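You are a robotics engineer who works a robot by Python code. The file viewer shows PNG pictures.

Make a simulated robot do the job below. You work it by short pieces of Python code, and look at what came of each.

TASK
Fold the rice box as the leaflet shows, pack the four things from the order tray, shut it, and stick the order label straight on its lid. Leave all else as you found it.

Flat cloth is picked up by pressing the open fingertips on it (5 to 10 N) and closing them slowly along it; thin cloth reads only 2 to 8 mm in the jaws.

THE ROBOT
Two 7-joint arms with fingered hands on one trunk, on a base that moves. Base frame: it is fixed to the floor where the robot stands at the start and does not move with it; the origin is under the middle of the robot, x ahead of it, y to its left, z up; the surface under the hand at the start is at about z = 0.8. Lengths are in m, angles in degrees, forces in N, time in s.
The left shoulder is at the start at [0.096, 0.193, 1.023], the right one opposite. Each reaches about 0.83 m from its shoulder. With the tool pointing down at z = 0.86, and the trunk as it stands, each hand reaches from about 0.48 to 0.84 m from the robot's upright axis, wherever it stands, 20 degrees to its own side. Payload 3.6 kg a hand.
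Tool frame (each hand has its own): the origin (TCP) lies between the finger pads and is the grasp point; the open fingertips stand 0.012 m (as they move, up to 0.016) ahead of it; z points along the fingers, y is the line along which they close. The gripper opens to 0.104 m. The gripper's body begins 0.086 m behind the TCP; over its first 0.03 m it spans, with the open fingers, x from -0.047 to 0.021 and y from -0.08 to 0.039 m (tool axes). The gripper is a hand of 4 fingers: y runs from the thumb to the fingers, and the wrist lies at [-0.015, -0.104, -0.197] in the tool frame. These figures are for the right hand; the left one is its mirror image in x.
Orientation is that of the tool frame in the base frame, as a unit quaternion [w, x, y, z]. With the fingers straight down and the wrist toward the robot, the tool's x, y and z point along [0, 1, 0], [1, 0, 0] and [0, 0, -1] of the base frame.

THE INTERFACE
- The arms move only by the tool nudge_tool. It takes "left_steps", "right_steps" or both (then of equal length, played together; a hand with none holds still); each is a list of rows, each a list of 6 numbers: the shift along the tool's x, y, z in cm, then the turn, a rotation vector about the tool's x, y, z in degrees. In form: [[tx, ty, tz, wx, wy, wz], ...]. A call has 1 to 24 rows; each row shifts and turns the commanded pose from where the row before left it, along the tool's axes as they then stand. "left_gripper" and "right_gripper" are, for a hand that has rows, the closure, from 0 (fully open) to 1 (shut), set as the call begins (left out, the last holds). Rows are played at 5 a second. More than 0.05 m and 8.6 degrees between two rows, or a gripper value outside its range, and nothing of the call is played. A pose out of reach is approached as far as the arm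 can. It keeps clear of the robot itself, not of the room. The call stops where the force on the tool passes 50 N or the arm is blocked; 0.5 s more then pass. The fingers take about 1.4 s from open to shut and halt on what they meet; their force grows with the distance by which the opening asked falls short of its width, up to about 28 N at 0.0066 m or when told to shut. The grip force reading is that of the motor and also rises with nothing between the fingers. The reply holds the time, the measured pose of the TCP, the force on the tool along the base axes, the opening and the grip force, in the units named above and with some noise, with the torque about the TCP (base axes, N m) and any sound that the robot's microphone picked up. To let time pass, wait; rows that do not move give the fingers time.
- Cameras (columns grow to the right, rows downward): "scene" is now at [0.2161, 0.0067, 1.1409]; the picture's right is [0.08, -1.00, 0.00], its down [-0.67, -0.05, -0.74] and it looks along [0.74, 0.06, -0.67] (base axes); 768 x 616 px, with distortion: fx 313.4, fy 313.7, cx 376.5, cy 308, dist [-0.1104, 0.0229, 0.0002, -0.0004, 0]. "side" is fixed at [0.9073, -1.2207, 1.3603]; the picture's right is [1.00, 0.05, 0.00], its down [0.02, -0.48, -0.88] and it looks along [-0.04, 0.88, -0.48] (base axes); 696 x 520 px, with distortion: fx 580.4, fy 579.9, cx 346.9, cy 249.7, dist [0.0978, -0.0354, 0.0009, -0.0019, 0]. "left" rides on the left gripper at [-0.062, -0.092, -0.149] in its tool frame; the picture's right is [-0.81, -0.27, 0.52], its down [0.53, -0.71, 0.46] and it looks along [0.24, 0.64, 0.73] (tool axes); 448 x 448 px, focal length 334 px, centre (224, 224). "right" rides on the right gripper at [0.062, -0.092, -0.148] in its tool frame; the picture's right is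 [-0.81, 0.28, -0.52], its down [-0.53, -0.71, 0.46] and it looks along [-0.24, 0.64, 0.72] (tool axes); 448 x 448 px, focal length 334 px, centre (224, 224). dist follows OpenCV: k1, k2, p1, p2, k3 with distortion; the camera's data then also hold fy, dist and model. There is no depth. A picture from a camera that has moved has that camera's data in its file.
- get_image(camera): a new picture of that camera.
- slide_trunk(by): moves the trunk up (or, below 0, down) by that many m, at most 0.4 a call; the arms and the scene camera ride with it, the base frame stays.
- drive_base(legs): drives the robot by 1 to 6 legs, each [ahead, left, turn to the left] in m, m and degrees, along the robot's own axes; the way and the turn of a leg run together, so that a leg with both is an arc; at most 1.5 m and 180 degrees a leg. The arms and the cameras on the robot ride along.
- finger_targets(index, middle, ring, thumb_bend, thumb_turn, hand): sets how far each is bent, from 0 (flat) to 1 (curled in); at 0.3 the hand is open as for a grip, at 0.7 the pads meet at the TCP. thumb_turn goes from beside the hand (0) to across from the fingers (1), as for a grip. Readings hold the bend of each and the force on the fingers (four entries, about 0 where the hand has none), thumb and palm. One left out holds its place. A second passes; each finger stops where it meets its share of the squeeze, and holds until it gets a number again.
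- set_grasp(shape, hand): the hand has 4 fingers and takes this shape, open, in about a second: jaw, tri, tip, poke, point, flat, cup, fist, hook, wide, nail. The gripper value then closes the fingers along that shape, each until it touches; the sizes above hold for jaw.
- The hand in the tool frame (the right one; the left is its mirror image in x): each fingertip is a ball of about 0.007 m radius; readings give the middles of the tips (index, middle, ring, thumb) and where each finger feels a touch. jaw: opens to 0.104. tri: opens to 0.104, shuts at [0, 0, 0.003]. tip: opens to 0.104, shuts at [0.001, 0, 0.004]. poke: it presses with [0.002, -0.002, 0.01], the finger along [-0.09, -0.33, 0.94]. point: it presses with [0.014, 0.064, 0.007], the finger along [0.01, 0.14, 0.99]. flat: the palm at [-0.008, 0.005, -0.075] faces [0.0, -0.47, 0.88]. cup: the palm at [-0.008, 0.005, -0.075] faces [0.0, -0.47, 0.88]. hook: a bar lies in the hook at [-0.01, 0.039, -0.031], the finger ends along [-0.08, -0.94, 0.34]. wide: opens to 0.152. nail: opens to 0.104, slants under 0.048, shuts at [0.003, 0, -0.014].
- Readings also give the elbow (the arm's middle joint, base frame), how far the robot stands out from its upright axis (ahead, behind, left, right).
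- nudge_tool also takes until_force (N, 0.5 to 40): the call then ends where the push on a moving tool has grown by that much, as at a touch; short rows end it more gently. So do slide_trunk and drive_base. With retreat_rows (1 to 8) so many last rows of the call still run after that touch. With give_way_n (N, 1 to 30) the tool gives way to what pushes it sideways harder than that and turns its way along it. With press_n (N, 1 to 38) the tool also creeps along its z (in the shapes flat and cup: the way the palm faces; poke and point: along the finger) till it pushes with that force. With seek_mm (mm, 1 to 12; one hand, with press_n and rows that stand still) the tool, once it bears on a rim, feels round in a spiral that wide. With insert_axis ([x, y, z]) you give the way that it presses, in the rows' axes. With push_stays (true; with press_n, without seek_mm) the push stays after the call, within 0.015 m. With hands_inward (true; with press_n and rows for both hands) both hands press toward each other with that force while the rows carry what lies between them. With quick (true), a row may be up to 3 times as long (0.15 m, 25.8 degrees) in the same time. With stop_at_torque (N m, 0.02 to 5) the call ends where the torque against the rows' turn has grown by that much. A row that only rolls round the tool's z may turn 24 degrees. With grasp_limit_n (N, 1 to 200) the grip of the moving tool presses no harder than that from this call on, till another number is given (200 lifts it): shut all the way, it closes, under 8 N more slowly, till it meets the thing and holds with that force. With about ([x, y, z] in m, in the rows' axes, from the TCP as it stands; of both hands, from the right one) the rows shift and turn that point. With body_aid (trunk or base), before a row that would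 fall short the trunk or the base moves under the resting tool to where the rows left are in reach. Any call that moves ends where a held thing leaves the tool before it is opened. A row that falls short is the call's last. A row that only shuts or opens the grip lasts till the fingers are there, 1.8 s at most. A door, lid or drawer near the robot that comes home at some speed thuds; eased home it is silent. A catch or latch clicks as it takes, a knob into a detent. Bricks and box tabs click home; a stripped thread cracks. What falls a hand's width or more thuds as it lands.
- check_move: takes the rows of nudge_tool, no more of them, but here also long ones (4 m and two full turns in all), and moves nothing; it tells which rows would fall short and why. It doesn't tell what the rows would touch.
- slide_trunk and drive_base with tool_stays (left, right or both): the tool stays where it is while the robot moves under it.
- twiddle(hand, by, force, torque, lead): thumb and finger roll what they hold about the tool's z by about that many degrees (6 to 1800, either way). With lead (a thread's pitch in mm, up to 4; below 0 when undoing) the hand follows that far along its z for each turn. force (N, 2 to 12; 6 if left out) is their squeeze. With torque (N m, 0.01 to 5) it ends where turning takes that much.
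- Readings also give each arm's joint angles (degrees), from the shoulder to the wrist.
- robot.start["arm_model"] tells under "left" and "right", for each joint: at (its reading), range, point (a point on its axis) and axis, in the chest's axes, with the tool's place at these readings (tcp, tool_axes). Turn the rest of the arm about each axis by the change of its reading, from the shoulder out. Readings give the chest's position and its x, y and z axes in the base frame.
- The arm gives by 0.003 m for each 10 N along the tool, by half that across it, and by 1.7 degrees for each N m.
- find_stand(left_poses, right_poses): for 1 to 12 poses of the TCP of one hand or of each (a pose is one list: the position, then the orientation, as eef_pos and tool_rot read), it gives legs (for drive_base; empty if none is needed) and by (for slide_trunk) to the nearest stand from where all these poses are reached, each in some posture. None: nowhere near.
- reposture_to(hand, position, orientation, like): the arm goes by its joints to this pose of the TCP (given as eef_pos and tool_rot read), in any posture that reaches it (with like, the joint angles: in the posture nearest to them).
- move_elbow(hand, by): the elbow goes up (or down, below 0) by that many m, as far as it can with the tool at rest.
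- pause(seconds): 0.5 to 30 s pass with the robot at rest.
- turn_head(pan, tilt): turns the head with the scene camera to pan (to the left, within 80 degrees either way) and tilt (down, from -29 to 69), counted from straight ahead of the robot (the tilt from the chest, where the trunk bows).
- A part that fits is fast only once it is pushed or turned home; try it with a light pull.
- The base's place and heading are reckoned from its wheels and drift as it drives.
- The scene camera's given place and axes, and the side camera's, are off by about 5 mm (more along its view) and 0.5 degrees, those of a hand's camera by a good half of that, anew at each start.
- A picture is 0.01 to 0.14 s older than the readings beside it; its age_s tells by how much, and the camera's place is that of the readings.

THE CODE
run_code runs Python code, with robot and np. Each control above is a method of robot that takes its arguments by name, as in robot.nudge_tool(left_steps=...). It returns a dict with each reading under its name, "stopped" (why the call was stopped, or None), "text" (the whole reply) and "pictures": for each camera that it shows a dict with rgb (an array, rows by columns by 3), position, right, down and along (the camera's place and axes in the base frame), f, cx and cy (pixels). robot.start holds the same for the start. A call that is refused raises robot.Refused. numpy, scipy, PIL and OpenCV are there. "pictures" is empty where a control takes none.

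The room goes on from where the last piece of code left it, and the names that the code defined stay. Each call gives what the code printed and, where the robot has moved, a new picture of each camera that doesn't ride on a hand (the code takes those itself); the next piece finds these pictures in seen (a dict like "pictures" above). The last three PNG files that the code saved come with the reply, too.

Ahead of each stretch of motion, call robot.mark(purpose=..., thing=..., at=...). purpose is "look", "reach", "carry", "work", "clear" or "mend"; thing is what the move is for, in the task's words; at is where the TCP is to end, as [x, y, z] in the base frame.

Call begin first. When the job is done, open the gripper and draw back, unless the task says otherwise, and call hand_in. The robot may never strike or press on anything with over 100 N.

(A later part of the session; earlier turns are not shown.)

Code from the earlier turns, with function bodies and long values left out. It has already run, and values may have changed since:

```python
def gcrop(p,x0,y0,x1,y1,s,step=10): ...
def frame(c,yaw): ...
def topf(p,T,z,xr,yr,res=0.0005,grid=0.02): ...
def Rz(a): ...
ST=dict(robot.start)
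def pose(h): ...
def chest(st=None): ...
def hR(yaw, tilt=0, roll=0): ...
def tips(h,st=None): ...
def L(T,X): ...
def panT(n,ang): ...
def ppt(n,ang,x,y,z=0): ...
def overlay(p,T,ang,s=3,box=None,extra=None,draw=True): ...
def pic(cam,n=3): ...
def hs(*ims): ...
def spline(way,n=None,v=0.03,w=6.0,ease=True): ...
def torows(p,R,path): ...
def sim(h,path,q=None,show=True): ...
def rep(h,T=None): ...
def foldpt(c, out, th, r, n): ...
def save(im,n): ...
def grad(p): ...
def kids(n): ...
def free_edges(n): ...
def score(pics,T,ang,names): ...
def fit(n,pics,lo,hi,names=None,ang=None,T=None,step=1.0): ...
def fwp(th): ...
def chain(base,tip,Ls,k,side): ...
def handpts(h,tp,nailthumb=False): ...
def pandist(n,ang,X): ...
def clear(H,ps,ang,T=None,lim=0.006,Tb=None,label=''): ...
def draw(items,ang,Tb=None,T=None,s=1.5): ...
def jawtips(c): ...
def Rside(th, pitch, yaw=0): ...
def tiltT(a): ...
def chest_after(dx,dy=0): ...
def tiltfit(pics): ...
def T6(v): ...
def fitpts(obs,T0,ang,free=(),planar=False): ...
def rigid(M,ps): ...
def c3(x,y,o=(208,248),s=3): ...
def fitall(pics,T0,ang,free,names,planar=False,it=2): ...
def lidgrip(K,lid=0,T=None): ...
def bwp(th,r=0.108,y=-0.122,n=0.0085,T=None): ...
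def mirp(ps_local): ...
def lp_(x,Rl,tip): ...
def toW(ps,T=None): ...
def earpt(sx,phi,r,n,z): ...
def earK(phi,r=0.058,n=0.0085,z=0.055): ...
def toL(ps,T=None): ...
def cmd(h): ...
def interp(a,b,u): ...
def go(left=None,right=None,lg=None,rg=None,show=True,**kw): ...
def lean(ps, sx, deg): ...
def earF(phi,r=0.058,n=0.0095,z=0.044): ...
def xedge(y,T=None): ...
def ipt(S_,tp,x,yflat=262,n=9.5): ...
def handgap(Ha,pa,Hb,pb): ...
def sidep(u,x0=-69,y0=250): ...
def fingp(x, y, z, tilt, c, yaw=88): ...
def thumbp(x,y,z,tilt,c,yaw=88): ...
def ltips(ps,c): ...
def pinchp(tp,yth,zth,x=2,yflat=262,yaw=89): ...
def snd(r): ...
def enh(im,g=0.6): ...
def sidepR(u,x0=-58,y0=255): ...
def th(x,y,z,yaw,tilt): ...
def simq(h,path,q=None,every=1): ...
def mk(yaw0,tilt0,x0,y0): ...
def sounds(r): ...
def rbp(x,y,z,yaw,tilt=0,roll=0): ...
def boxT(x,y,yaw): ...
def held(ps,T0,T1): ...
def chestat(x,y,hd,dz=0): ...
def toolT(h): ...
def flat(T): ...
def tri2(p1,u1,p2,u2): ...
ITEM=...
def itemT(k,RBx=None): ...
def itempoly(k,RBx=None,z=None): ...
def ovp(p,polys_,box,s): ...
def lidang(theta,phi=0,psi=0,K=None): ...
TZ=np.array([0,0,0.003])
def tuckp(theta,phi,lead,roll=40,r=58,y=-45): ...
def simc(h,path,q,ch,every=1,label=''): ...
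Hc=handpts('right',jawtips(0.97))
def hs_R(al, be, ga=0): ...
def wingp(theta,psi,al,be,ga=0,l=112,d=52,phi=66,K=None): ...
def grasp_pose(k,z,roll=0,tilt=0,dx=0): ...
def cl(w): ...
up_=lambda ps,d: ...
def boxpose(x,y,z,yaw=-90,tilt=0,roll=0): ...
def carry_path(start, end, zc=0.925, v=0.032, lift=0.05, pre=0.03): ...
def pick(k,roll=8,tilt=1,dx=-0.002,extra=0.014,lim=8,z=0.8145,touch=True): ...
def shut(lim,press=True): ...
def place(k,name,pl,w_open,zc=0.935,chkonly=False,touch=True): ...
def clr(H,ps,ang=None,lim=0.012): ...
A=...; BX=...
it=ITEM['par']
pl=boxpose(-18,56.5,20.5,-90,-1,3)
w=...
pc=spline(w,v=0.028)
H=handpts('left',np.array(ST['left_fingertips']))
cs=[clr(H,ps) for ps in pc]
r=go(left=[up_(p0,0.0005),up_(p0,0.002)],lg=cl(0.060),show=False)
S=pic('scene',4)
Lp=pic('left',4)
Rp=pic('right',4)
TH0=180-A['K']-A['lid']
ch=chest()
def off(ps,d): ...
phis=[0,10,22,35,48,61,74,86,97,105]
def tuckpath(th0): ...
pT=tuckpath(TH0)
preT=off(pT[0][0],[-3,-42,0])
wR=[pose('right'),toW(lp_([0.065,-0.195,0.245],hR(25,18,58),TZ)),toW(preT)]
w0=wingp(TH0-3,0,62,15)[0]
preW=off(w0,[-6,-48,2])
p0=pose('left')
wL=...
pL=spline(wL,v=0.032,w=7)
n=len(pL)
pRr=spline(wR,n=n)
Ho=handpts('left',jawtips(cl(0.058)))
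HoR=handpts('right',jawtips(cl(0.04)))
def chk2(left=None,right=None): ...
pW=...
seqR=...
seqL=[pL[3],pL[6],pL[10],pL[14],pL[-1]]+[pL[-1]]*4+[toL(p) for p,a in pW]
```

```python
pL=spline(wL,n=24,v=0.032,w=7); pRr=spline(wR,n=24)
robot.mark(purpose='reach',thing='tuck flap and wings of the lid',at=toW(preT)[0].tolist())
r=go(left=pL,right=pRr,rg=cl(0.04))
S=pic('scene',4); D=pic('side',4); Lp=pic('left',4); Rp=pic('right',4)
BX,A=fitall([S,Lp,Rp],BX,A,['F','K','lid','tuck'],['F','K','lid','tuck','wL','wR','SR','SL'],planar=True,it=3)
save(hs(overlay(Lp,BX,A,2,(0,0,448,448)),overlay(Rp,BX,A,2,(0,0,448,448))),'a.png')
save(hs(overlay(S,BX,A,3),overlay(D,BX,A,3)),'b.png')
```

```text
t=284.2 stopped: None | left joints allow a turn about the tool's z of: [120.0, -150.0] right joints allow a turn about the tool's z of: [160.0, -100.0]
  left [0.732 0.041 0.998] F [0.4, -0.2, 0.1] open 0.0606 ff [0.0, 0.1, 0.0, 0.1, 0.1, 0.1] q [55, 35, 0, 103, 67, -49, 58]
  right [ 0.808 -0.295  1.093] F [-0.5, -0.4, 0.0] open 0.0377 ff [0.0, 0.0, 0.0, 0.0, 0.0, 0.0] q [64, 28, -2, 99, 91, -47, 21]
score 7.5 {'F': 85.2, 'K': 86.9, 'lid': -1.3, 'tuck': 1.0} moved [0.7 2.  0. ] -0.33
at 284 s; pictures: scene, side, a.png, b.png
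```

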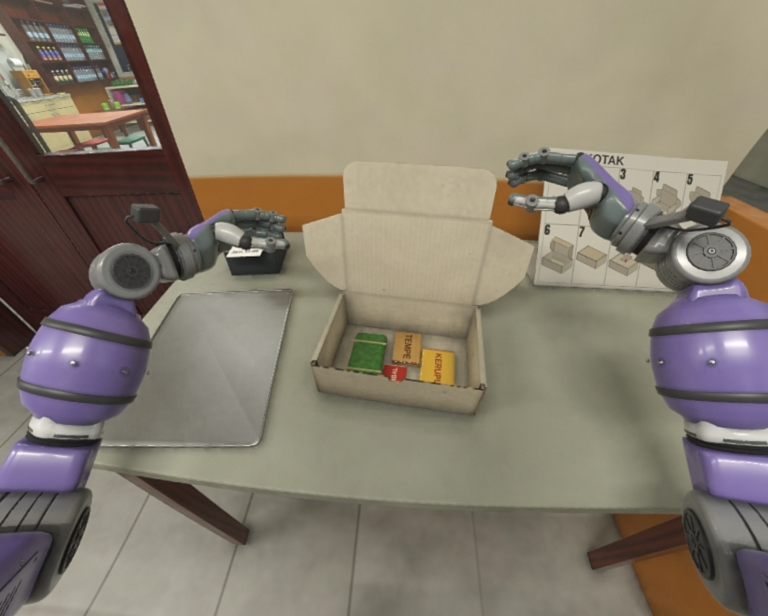

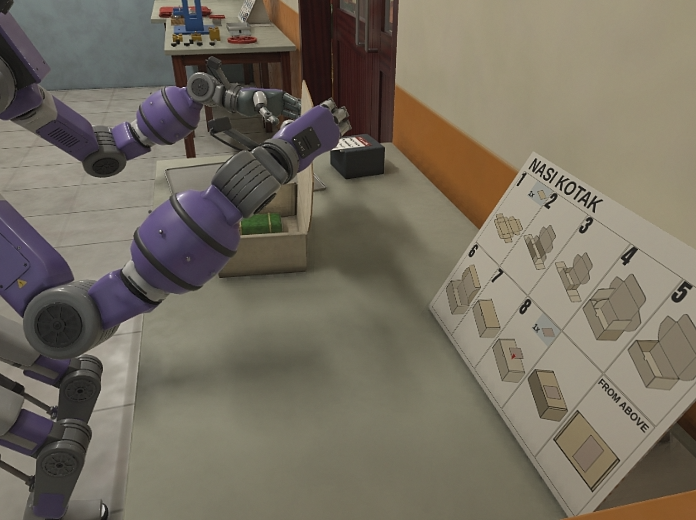

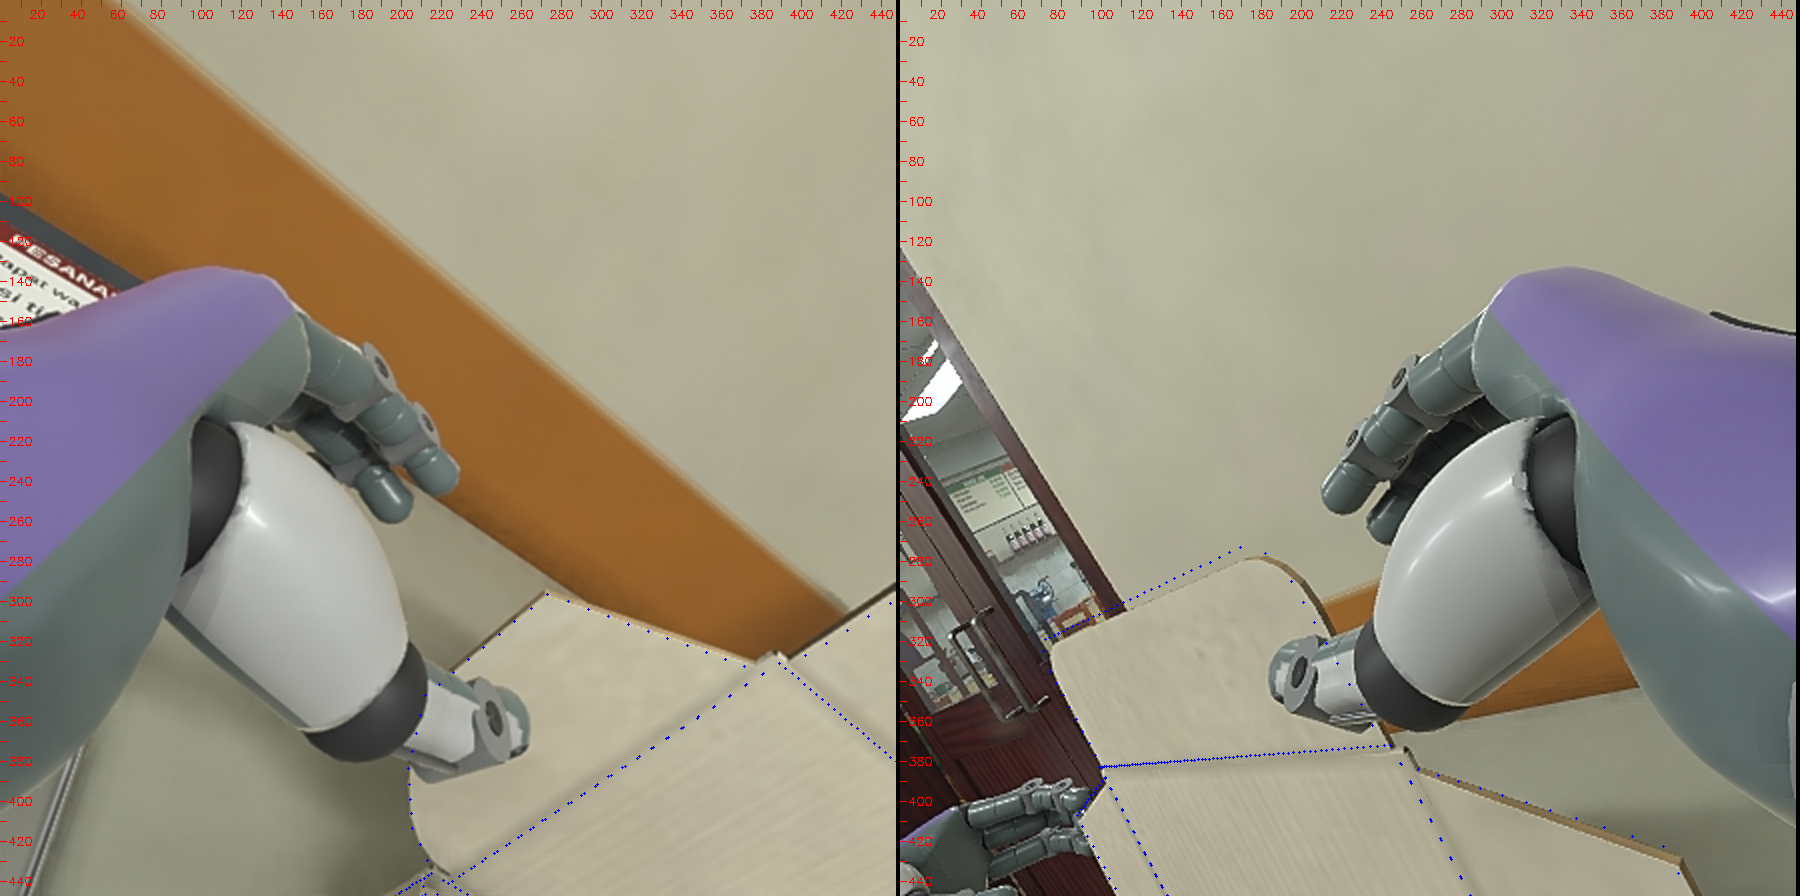

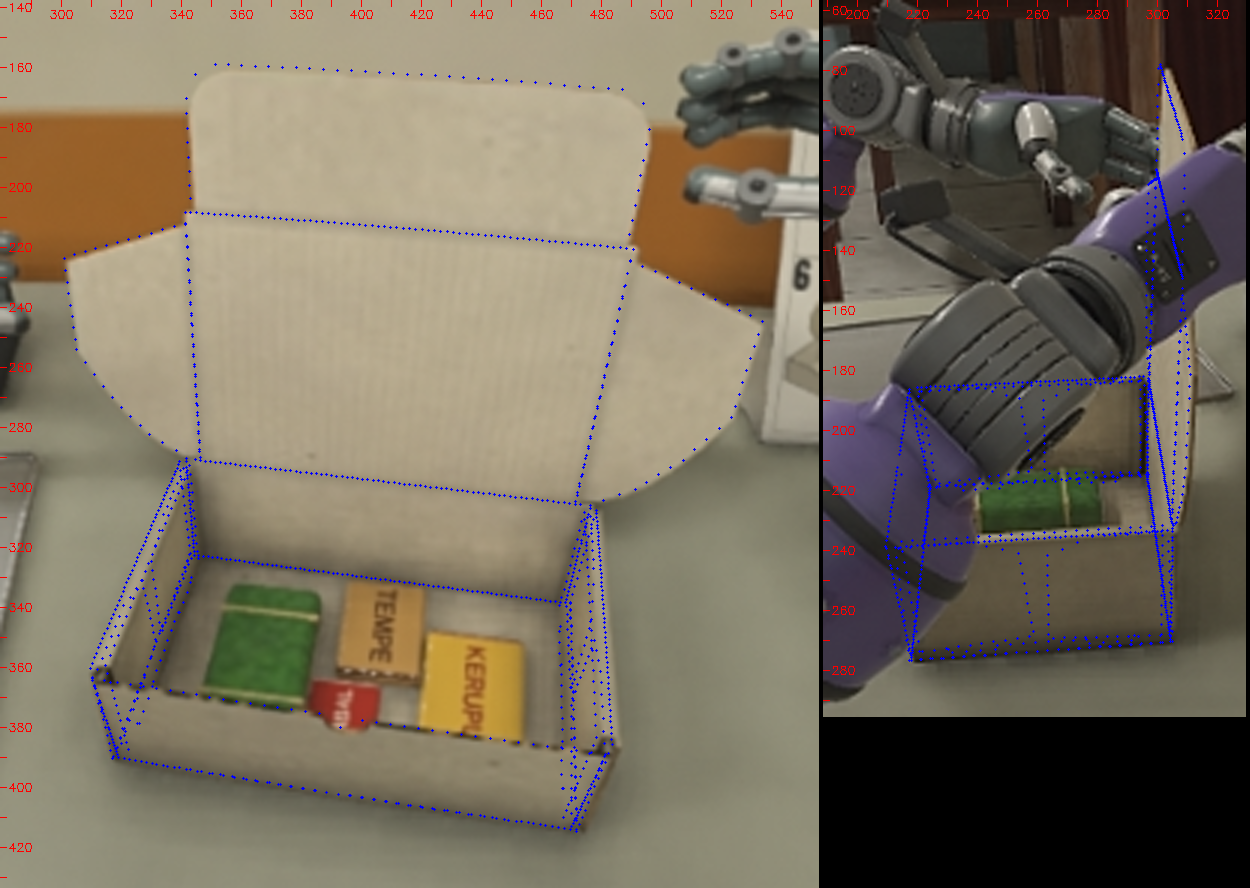

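```python
TH0=180-A['K']-A['lid']
def tuckpath(th0):
    return [tuckp(np.interp(f,[0,30,105],[th0,th0-3,th0-8]),f,np.interp(f,[0,30,105],[30,22,-4]),roll=80,r=53,y=-86) for f in phis]
pT=tuckpath(TH0)
g0=interp(pT[0][0],pT[1][0],0.4)
robot.mark(purpose='reach',thing='tuck flap of the lid',at=toW(g0)[0].tolist())
r=go(right=[interp(pose('right'),toW(g0),0.5),toW(g0)],show=False)
robot.mark(purpose='work',thing='tuck flap of the lid',at=toW(pT[-1][0])[0].tolist())
r=go(right=[toW(g0),toW(interp(pT[0][0],pT[1][0],0.7)),toW(pT[1][0])],rg=1.0,show=False); rep('right')
r=go(right=[toW(p) for p,a in pT[2:5]],show=True); rep('right')
S=pic('scene',3); D=pic('side',3); Lp=pic('left',3); Rp=pic('right',3)
a=pT[4][1]
save(hs(overlay(Lp,BX,a,2,(0,0,448,448)),overlay(Rp,BX,a,2,(0,0,448,448))),'a.png')
save(hs(overlay(S,BX,a,3),overlay(D,BX,a,3)),'b.png')
```

```text
right tips(box mm) [[92.6, -85.3, 295.7], [101.5, -89.0, 282.6], [115.1, -95.5, 272.6], [76.4, -87.6, 278.7]] F(box) [ 0.2 -0.2  0.3] ff [1.3, 0.1, 0.0, 0.0, 1.1, 0.0]
   tool tips [[0.0055, 0.0097, 0.0047], [-0.0108, 0.0098, 0.0038], [-0.0276, 0.0155, 0.0002], [0.0, -0.0132, 0.0033]] touch [[0.0082, 0.0042, 0.0039], None, None, [-0.0034, -0.0083, 0.0041]]
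t=287.8 stopped: None | right joints allow a turn about the tool's z of: [20.0, -150.0]
  left [0.733 0.04  0.997] F [0.3, -0.2, 0.2] open 0.0606 ff [0.0, 0.0, 0.1, 0.0, 0.1, 0.0] q [55, 35, 0, 103, 67, -49, 57]
  right [ 0.748 -0.264  1.075] F [-1.1, -0.9, 8.9] open 0.0009 ff [21.4, 3.3, 0.0, 0.0, 22.8, 0.0] q [55, 12, 4, 101, 113, -50, -38]
right tips(box mm) [[42.8, -84.2, 282.9], [51.6, -91.3, 267.7], [68.1, -94.9, 259.5], [36.5, -88.0, 270.8]] F(box) [-1.2 -0.7  8.9] ff [21.4, 3.3, 0.0, 0.0, 22.8, 0.0]
   tool tips [[0.0059, 0.0102, 0.0053], [-0.0097, 0.0005, 0.0007], [-0.0285, 0.0006, 0.0005], [0.0055, -0.0034, 0.0013]] touch [[0.0091, 0.0078, 0.0045], [-0.0076, -0.0045, -0.0001], None, [0.0029, 0.0, 0.0007]]
at 288 s; pictures: scene, side, a.png, b.png
```

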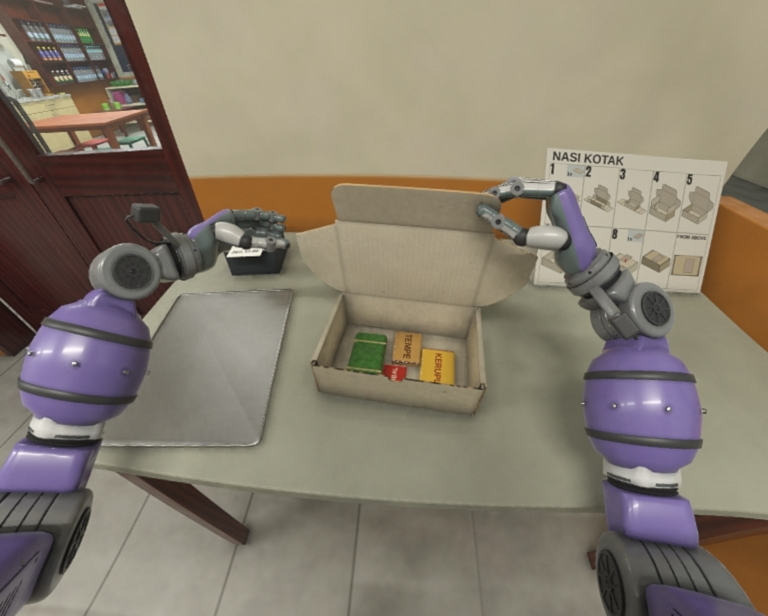

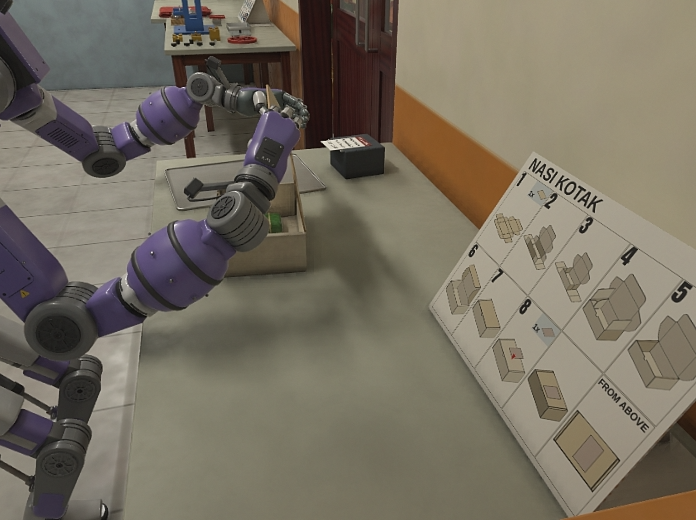

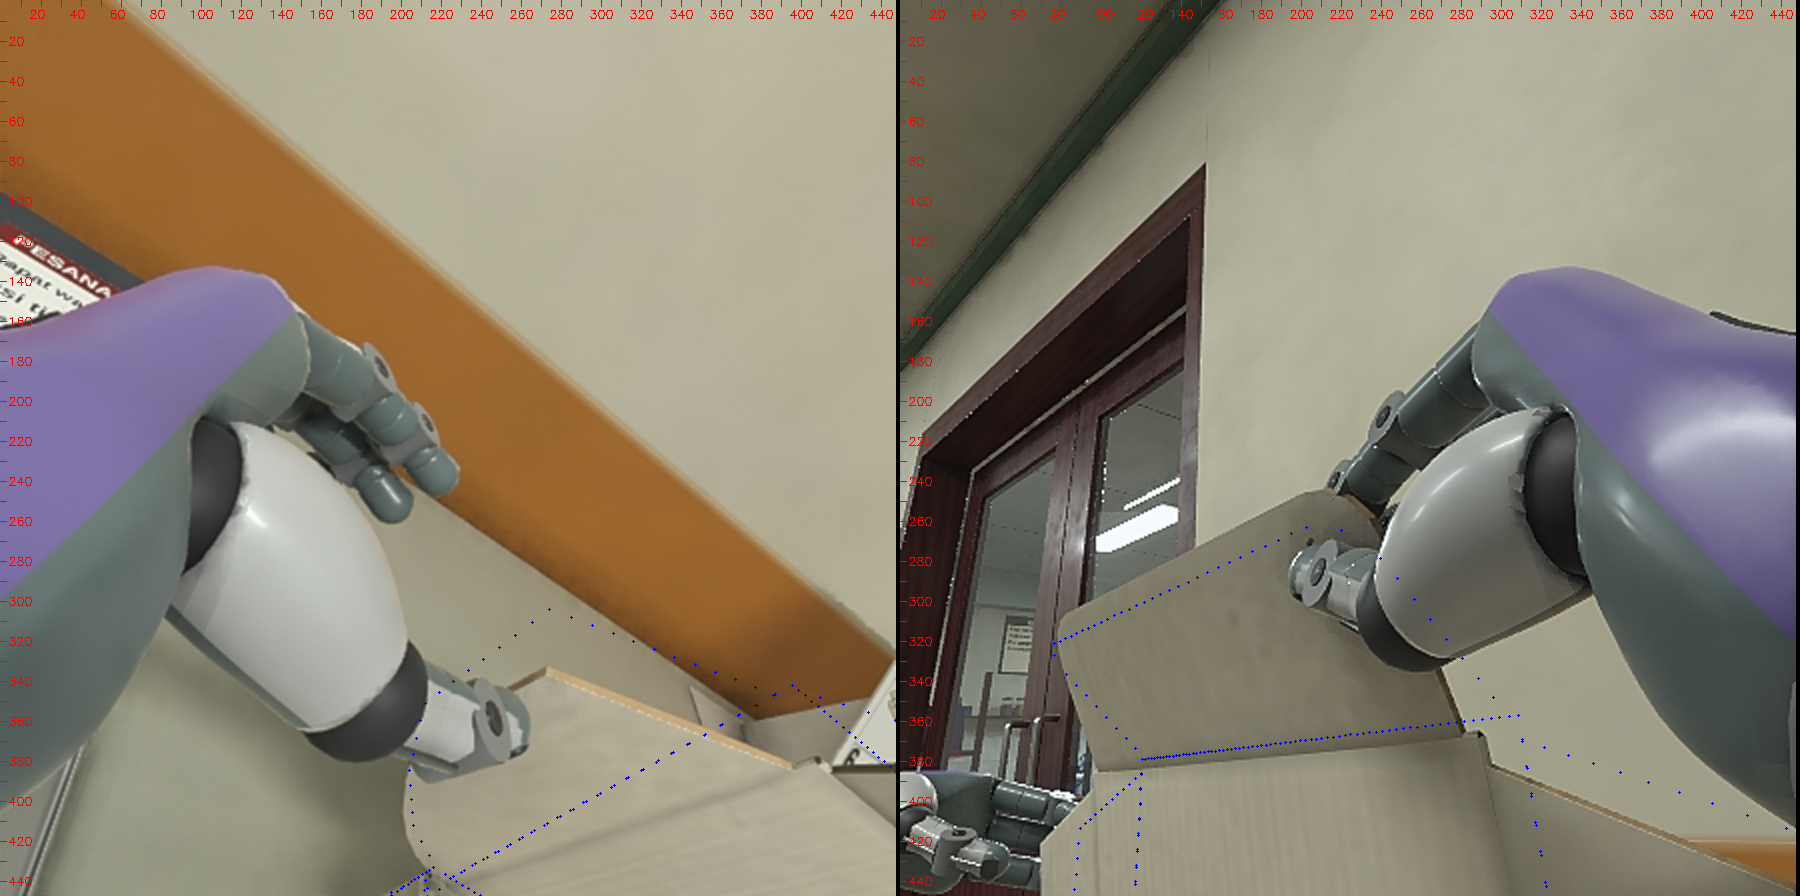

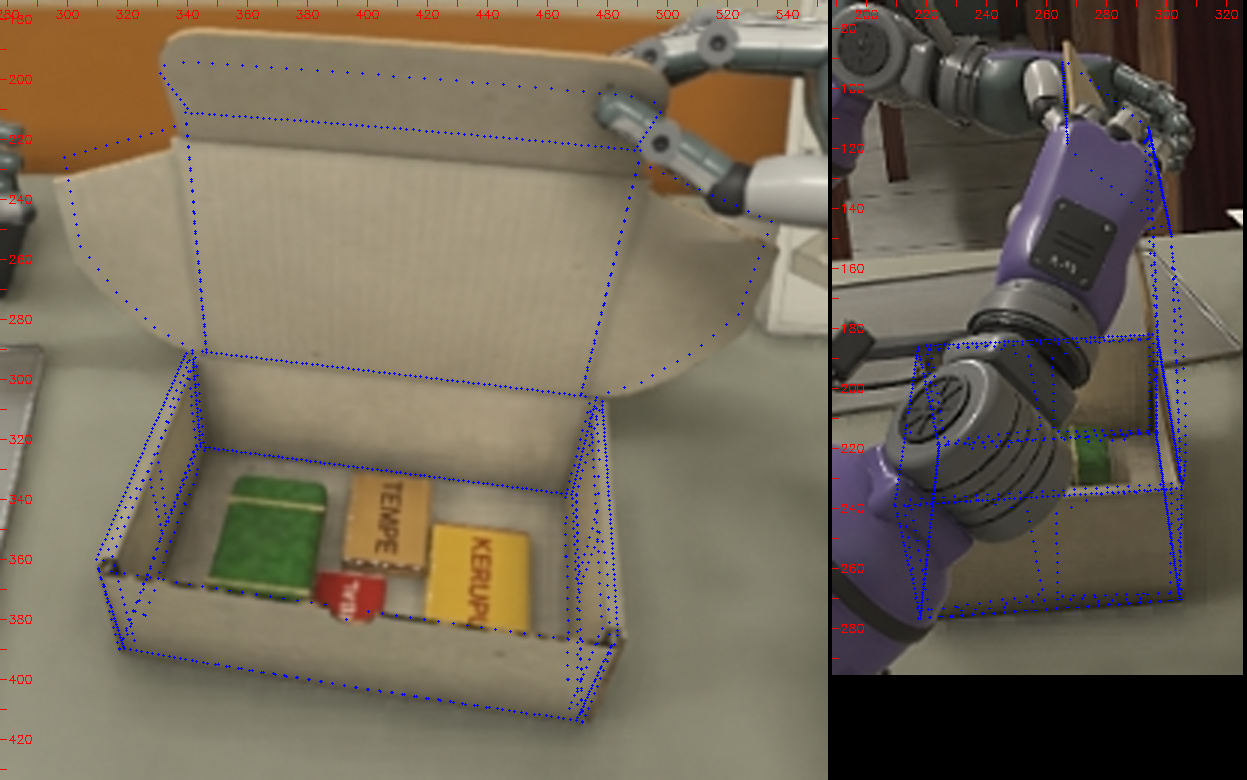

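```python
def fitlid(pics,ths,phs,psi=0,names=('lid','tuck','wL','wR')):
    best=[(score(pics,BX,lidang(t,f,psi),list(names)),t,f) for t in ths for f in phs]
    best.sort(reverse=True); print([(round(b[0],1),b[1],b[2]) for b in best[:4]]); return best[0][1:]
t_,f_=fitlid([S,Lp,Rp],np.arange(74,92,1.0),np.arange(6,44,2.0))
a=lidang(t_,f_); M=BX@panT('tuck',a)
print('tips in tuck frame (r,y,n)',((L(M,tips('right'))*1000)-[311,0,0]).round(1).tolist())
print('torque',np.array(ST['right_torque'])@BX[:3,:3])
save(hs(overlay(Lp,BX,a,1,(0,0,448,448)),overlay(Rp,BX,a,2,(0,200,448,448)),overlay(S,BX,a,2)),'a.png')
```

```text
[(np.float64(7.7), np.float64(81.0), np.float64(16.0)), (np.float64(7.6), np.float64(81.0), np.float64(18.0)), (np.float64(7.6), np.float64(80.0), np.float64(12.0)), (np.float64(7.6), np.float64(80.0), np.float64(14.0))]
tips in tuck frame (r,y,n) [[54.8, -84.2, -7.6], [37.3, -91.3, -9.1], [23.0, -94.9, -20.7], [46.5, -88.0, 3.2]]
torque [ 0.125  0.141 -0.03 ]
at 288 s; pictures: a.png
```

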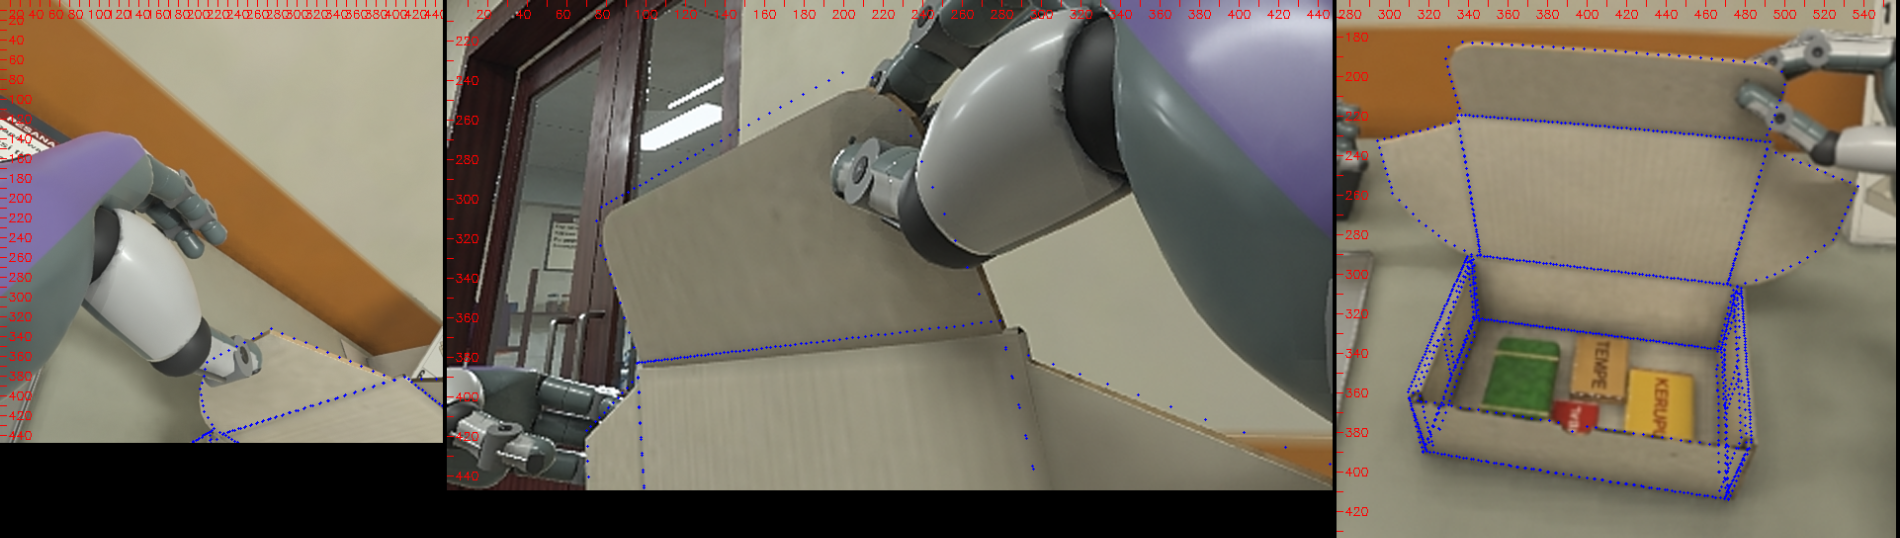

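```python
def tuckp2(theta,phi,tilt,r=49,y=-86,roll=80):
    a=lidang(theta,phi); return lp_(ppt('tuck',a,311+r,y,-1.5),hR(0,tilt,roll),np.array([0.005,0.003,0.003])),a
print((L(BX,pose('right')[0])*1000).round(1),(tuckp2(81,17,64)[0][0]*1000).round(1))
pT2=[tuckp2(t,f,tl) for t,f,tl in [(82,34,69),(83,47,75),(84,60,81)]]
r=go(right=[toW(p) for p,a in pT2],right_from=cmd('right')); rep('right')
S=pic('scene',3); Lp=pic('left',3); Rp=pic('right',3)
t_,f_=fitlid([S,Lp,Rp],np.arange(66,96,1.0),np.arange(14,80,3.0))
a=lidang(t_,f_); M=BX@panT('tuck',a)
print('tips in tuck frame (r,y,n)',((L(M,tips('right'))*1000)-[311,0,0]).round(1).tolist())
print('torque',np.array(ST['right_torque'])@BX[:3,:3])
save(hs(overlay(Lp,BX,a,1,(0,0,448,448)),overlay(Rp,BX,a,2,(0,200,448,448)),overlay(S,BX,a,2)),'a.png')
```

```text
[ 42.7 -90.3 271.5] [ 41.6 -89.8 270.1]
t=289.0 stopped: None | right joints allow a turn about the tool's z of: [50.0, -130.0] heard: click, click
  left [0.733 0.04  0.997] F [-0.1, 0.8, -0.8] open 0.0606 ff [0.1, 0.0, 0.1, 0.0, 0.1, 0.0] q [55, 35, 0, 102, 67, -49, 57]
  right [ 0.732 -0.266  1.053] F [-1.6, -1.7, 5.6] open 0.0015 ff [16.9, 12.3, 2.7, 0.0, 26.4, 0.0] q [54, 11, 4, 93, 127, -61, -66]
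right tips(box mm) [[21.5, -84.0, 256.2], [32.8, -88.3, 251.8], [53.9, -94.5, 245.4], [23.9, -86.7, 242.6]] F(box) [-1.9 -1.4  5.6] ff [16.9, 12.3, 2.7, 0.0, 26.4, 0.0]
   tool tips [[0.0068, 0.0061, 0.004], [-0.0056, 0.0035, 0.0017], [-0.0281, 0.0004, -0.0008], [0.002, -0.0069, 0.002]] touch [[0.0072, 0.0022, 0.0028], [-0.0049, 0.0001, 0.0032], [-0.0271, -0.0047, -0.0011], [0.0004, -0.0025, 0.0021]]
[(np.float64(8.1), np.float64(84.0), np.float64(65.0)), (np.float64(7.9), np.float64(85.0), np.float64(65.0)), (np.float64(7.8), np.float64(84.0), np.float64(62.0)), (np.float64(7.6), np.float64(85.0), np.float64(62.0))]
tips in tuck frame (r,y,n) [[51.3, -84.0, -8.9], [39.1, -88.3, -8.5], [17.2, -94.5, -9.3], [44.6, -86.7, 3.1]]
torque [ 0.03  -0.005  0.01 ]
at 289 s; pictures: scene, side, a.png
```

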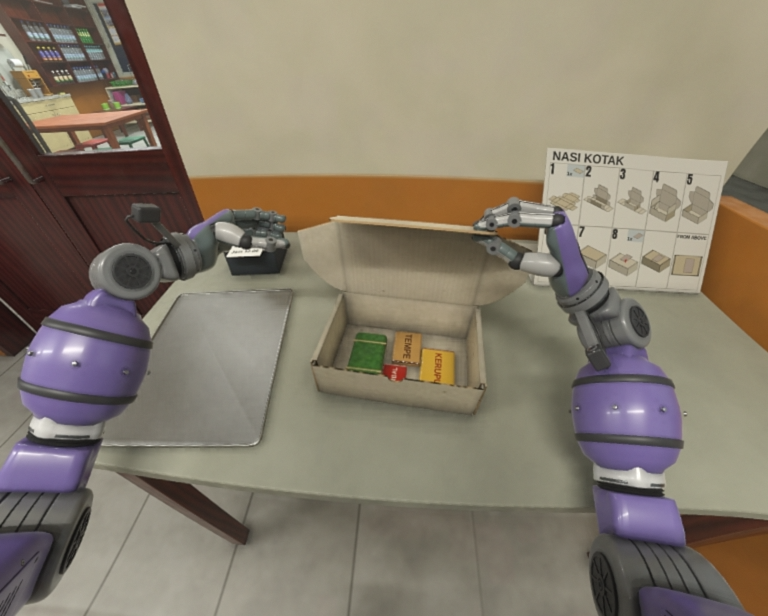

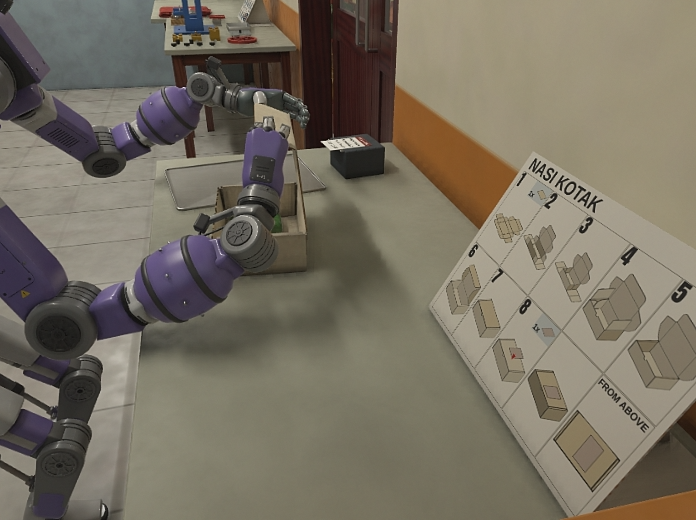

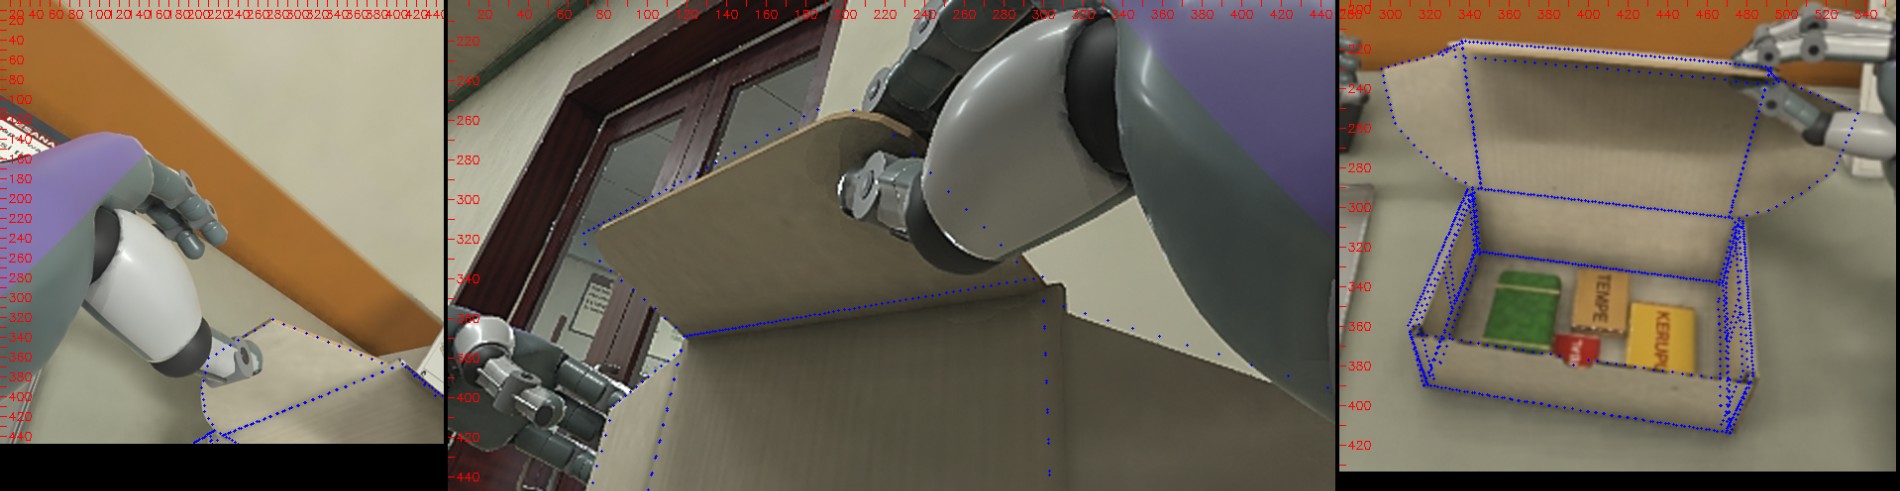

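```python
print(r['text'][-400:])
S=pic('scene',8); D=pic('side',6)
save(hs(gcrop(S,300,280,500,425,6),gcrop(D,200,170,330,290,5)),'a.png')
Sk=S
```

```text
686, -0.5182, 0.8461]
right joints allow a turn about the tool's z of: [50.0, -130.0]
trunk travel left (down, up): [-0.351, 0.185]
robot x, y, heading: [0.1823, -0.3299, 15.8]
stands out: [0.681, 0.273, 0.454, 0.353]
chest position: [0.2411, -0.3149, 1.1284]
chest axes: [[0.8206, 0.2301, -0.5231], [-0.2699, 0.9629, 0.0001], [0.5037, 0.1411, 0.8523]]
head pan, tilt: [4.5, 42.0]
heard: click, click
at 289 s; pictures: a.png
```

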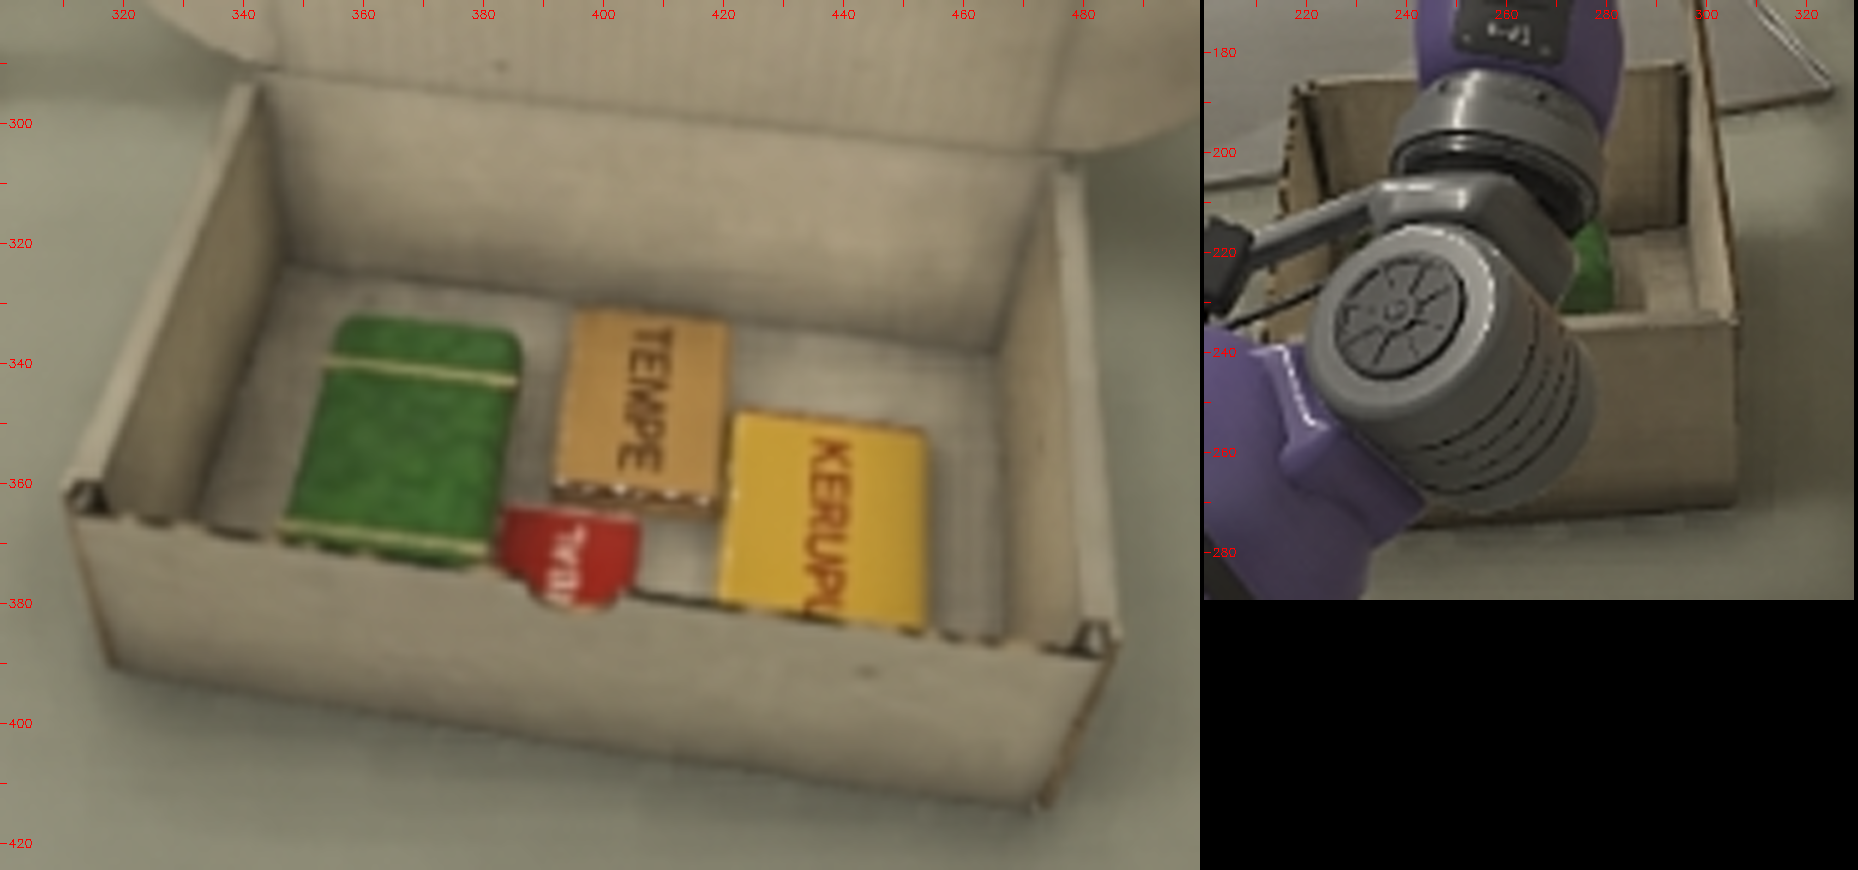

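```python
pT3=[tuckp2(t,f,tl) for t,f,tl in [(83,73,90),(81.5,86,98),(80,96,105),(79.5,102,109)]]
print([clr(Hc,toW(p),a,lim=0.012) for p,a in pT3]); chk2(right=[toW(p) for p,a in pT3])
r=go(right=[toW(p) for p,a in pT3],right_from=cmd('right')); rep('right')
S=pic('scene',3); Lp=pic('left',3); Rp=pic('right',3)
t_,f_=fitlid([S,Lp,Rp],np.arange(70,90,1.0),np.arange(85,125,2.0))
a=lidang(t_,f_); M=BX@panT('tuck',a)
print('tips in tuck frame (r,y,n)',((L(M,tips('right'))*1000)-[311,0,0]).round(1).tolist())
print('torque',np.array(ST['right_torque'])@BX[:3,:3])
save(hs(overlay(Lp,BX,a,1,(0,0,448,448)),overlay(Rp,BX,a,2,(0,200,448,448)),overlay(S,BX,a,2)),'a.png')
```

```text
[{'idxD-tuck': -3, 'midD-tuck': 0, 'thD-tuck': 2, 'ringD-tuck': 3}, {'idxD-tuck': -3, 'midD-tuck': -2, 'ringD-tuck': 0, 'thD-tuck': 3}, {'midD-tuck': -3, 'idxD-tuck': -3, 'ringD-tuck': -2, 'thD-tuck': 3}, {'midD-tuck': -4, 'ringD-tuck': -4, 'idxD-tuck': -3, 'thD-tuck': 3}]
every row is in reach
right fingertips at the last pose, as now bent (base frame): [[0.712, -0.264, 1.015], [0.725, -0.266, 1.017], [0.748, -0.269, 1.02], [0.721, -0.265, 1.005]]
t=290.5 stopped: None | right joints allow a turn about the tool's z of: [120.0, -90.0]
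  left [0.733 0.04  0.997] F [-1.1, -0.5, 0.3] open 0.0606 ff [0.0, 0.0, 0.1, 0.0, 0.0, 0.0] q [55, 35, 0, 102, 67, -49, 57]
  right [ 0.719 -0.267  1.016] F [-1.1, 0.6, 8.6] open 0.0 ff [13.2, 10.8, 7.3, 0.0, 23.5, 0.0] q [59, 9, 5, 78, 134, -85, -98]
right tips(box mm) [[5.9, -84.1, 213.5], [24.3, -88.7, 220.4], [36.7, -92.3, 224.8], [18.0, -87.2, 205.5]] F(box) [-1.   0.8  8.6] ff [13.2, 10.8, 7.3, 0.0, 23.5, 0.0]
   tool tips [[0.0072, 0.0037, 0.0029], [-0.013, 0.0043, 0.0018], [-0.0266, 0.0044, 0.0006], [-0.0021, -0.0078, 0.0014]] touch [[0.0072, -0.0007, 0.0022], [-0.0123, -0.0001, 0.0032], [-0.0263, -0.0005, 0.0011], [-0.0022, -0.0028, 0.0019]]
[(np.float64(7.9), np.float64(81.0), np.float64(99.0)), (np.float64(7.9), np.float64(82.0), np.float64(105.0)), (np.float64(7.8), np.float64(81.0), np.float64(101.0)), (np.float64(7.7), np.float64(82.0), np.float64(103.0))]
tips in tuck frame (r,y,n) [[55.7, -84.1, -0.7], [36.0, -88.7, -1.7], [22.9, -92.3, -2.0], [46.6, -87.2, 10.6]]
torque [-0.028 -0.228 -0.09 ]
at 290 s; pictures: scene, side, a.png
```

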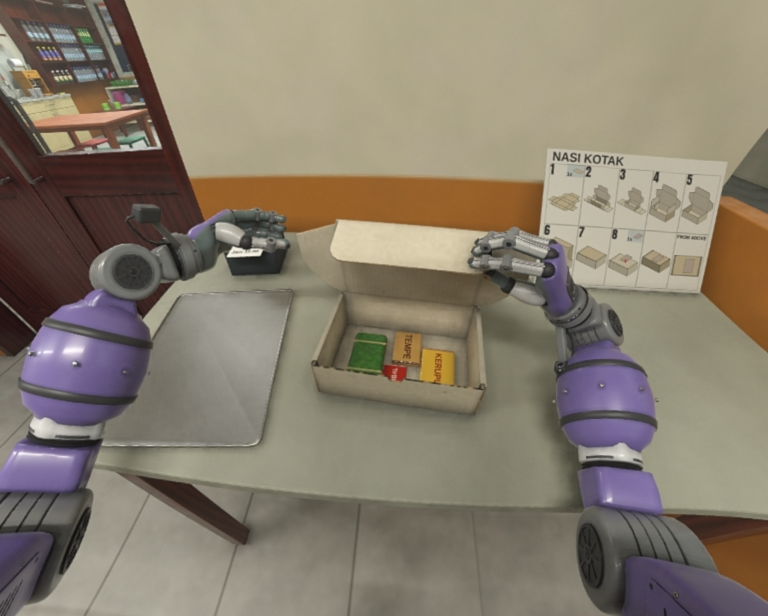

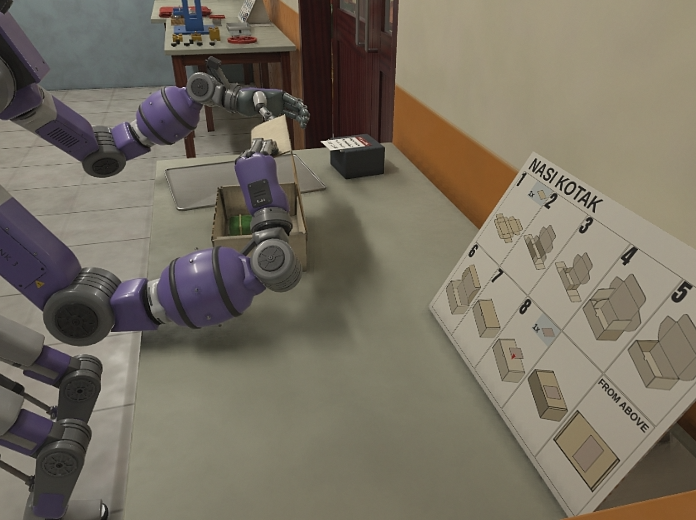

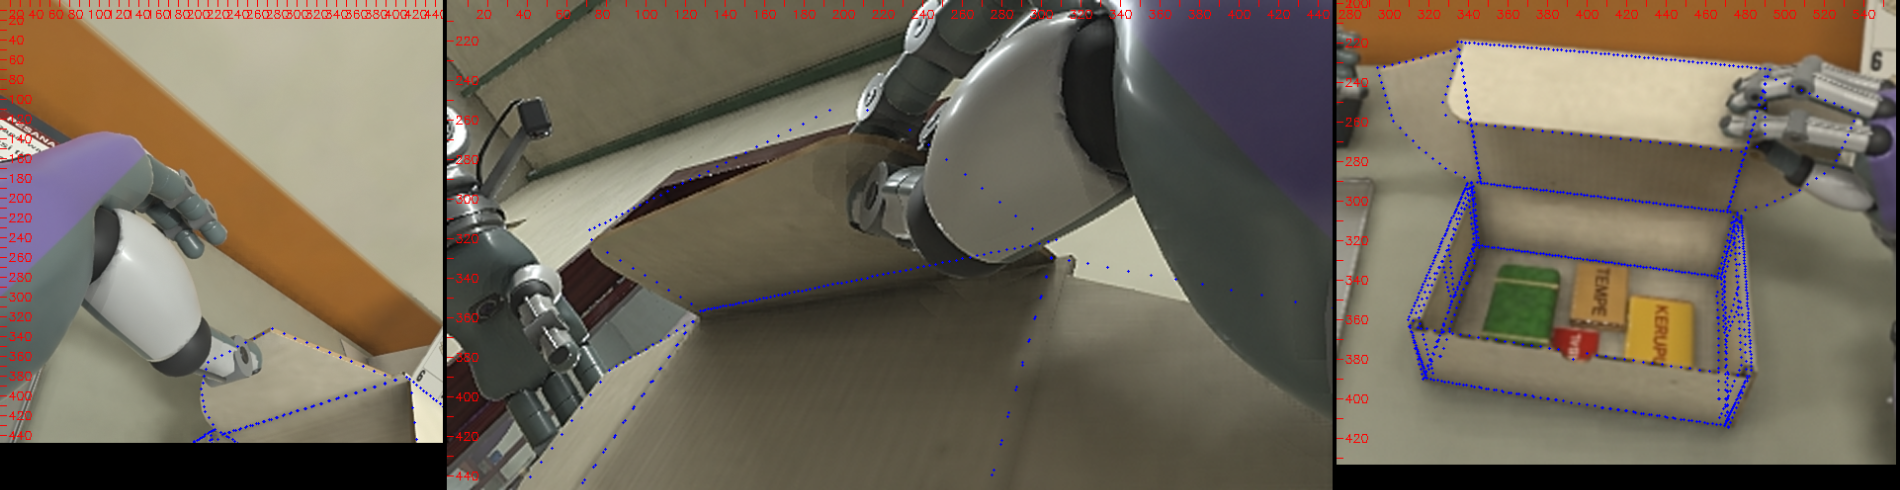

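```python
ar=lidang(87,70)
w0=wingp(87,0,62,15)[0]; preW=off(w0,[-6,-46,2])
e=(L(BX,pose('right')[0]),BX[:3,:3].T@pose('right')[1])
wR=[cmd('right'),toW((e[0]+[0.001,-0.008,0.012],hR(0,100,80))),toW((e[0]+[0.002,-0.045,0.022],hR(0,88,80))),toW((np.array([0.035,-0.195,0.222]),interp((np.zeros(3),hR(0,88,80)),(np.zeros(3),preW[1]),0.45)[1])),toW((np.array([0.062,-0.218,0.198]),interp((np.zeros(3),hR(0,88,80)),(np.zeros(3),preW[1]),0.85)[1])),toW(preW)]
pRr=spline(wR,v=0.03,w=7.5); print(len(pRr)); simc('right',pRr,ST['right_joint angles'],chest(),4)
HoR=handpts('right',jawtips(cl(0.04)))
print([(i,c) for i,c in enumerate([clr(HoR,ps,ar,lim=0.012) for ps in pRr]) if c])
```

```text
18
 0 [ 58.   8.   7.  81. 132. -81. -91.] err 0 wrist [  20. -288.  112.]
 4 [ 51.  10.  15.  93. 126. -69. -64.] err 0 wrist [ -23. -340.  129.]
 8 [ 41.  13.  18. 107. 111. -49. -31.] err 0 wrist [ -83. -362.  140.]
 12 [ 35.  26.  12. 117.  75. -32.  28.] err 0 wrist [-114. -359.  176.]
 16 [ 41.  23.  12. 122.  47. -53.  65.] err 0 wrist [-115. -341.  219.]
 17 [ 43.  23.  11. 123.  44. -59.  70.] err 0 wrist [-112. -334.  229.]
[(0, {'midD-tuck': -8, 'midM-tuck': -3, 'ringD-tuck': -2, 'idxD-tuck': 0}), (1, {'midD-tuck': -5, 'idxD-tuck': -5, 'ringD-tuck': 3, 'midM-tuck': 6}), (2, {'idxD-tuck': 1, 'midD-tuck': 3, 'ringD-tuck': 12})]
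at 290 s; pictures: none, as the robot has not moved
```

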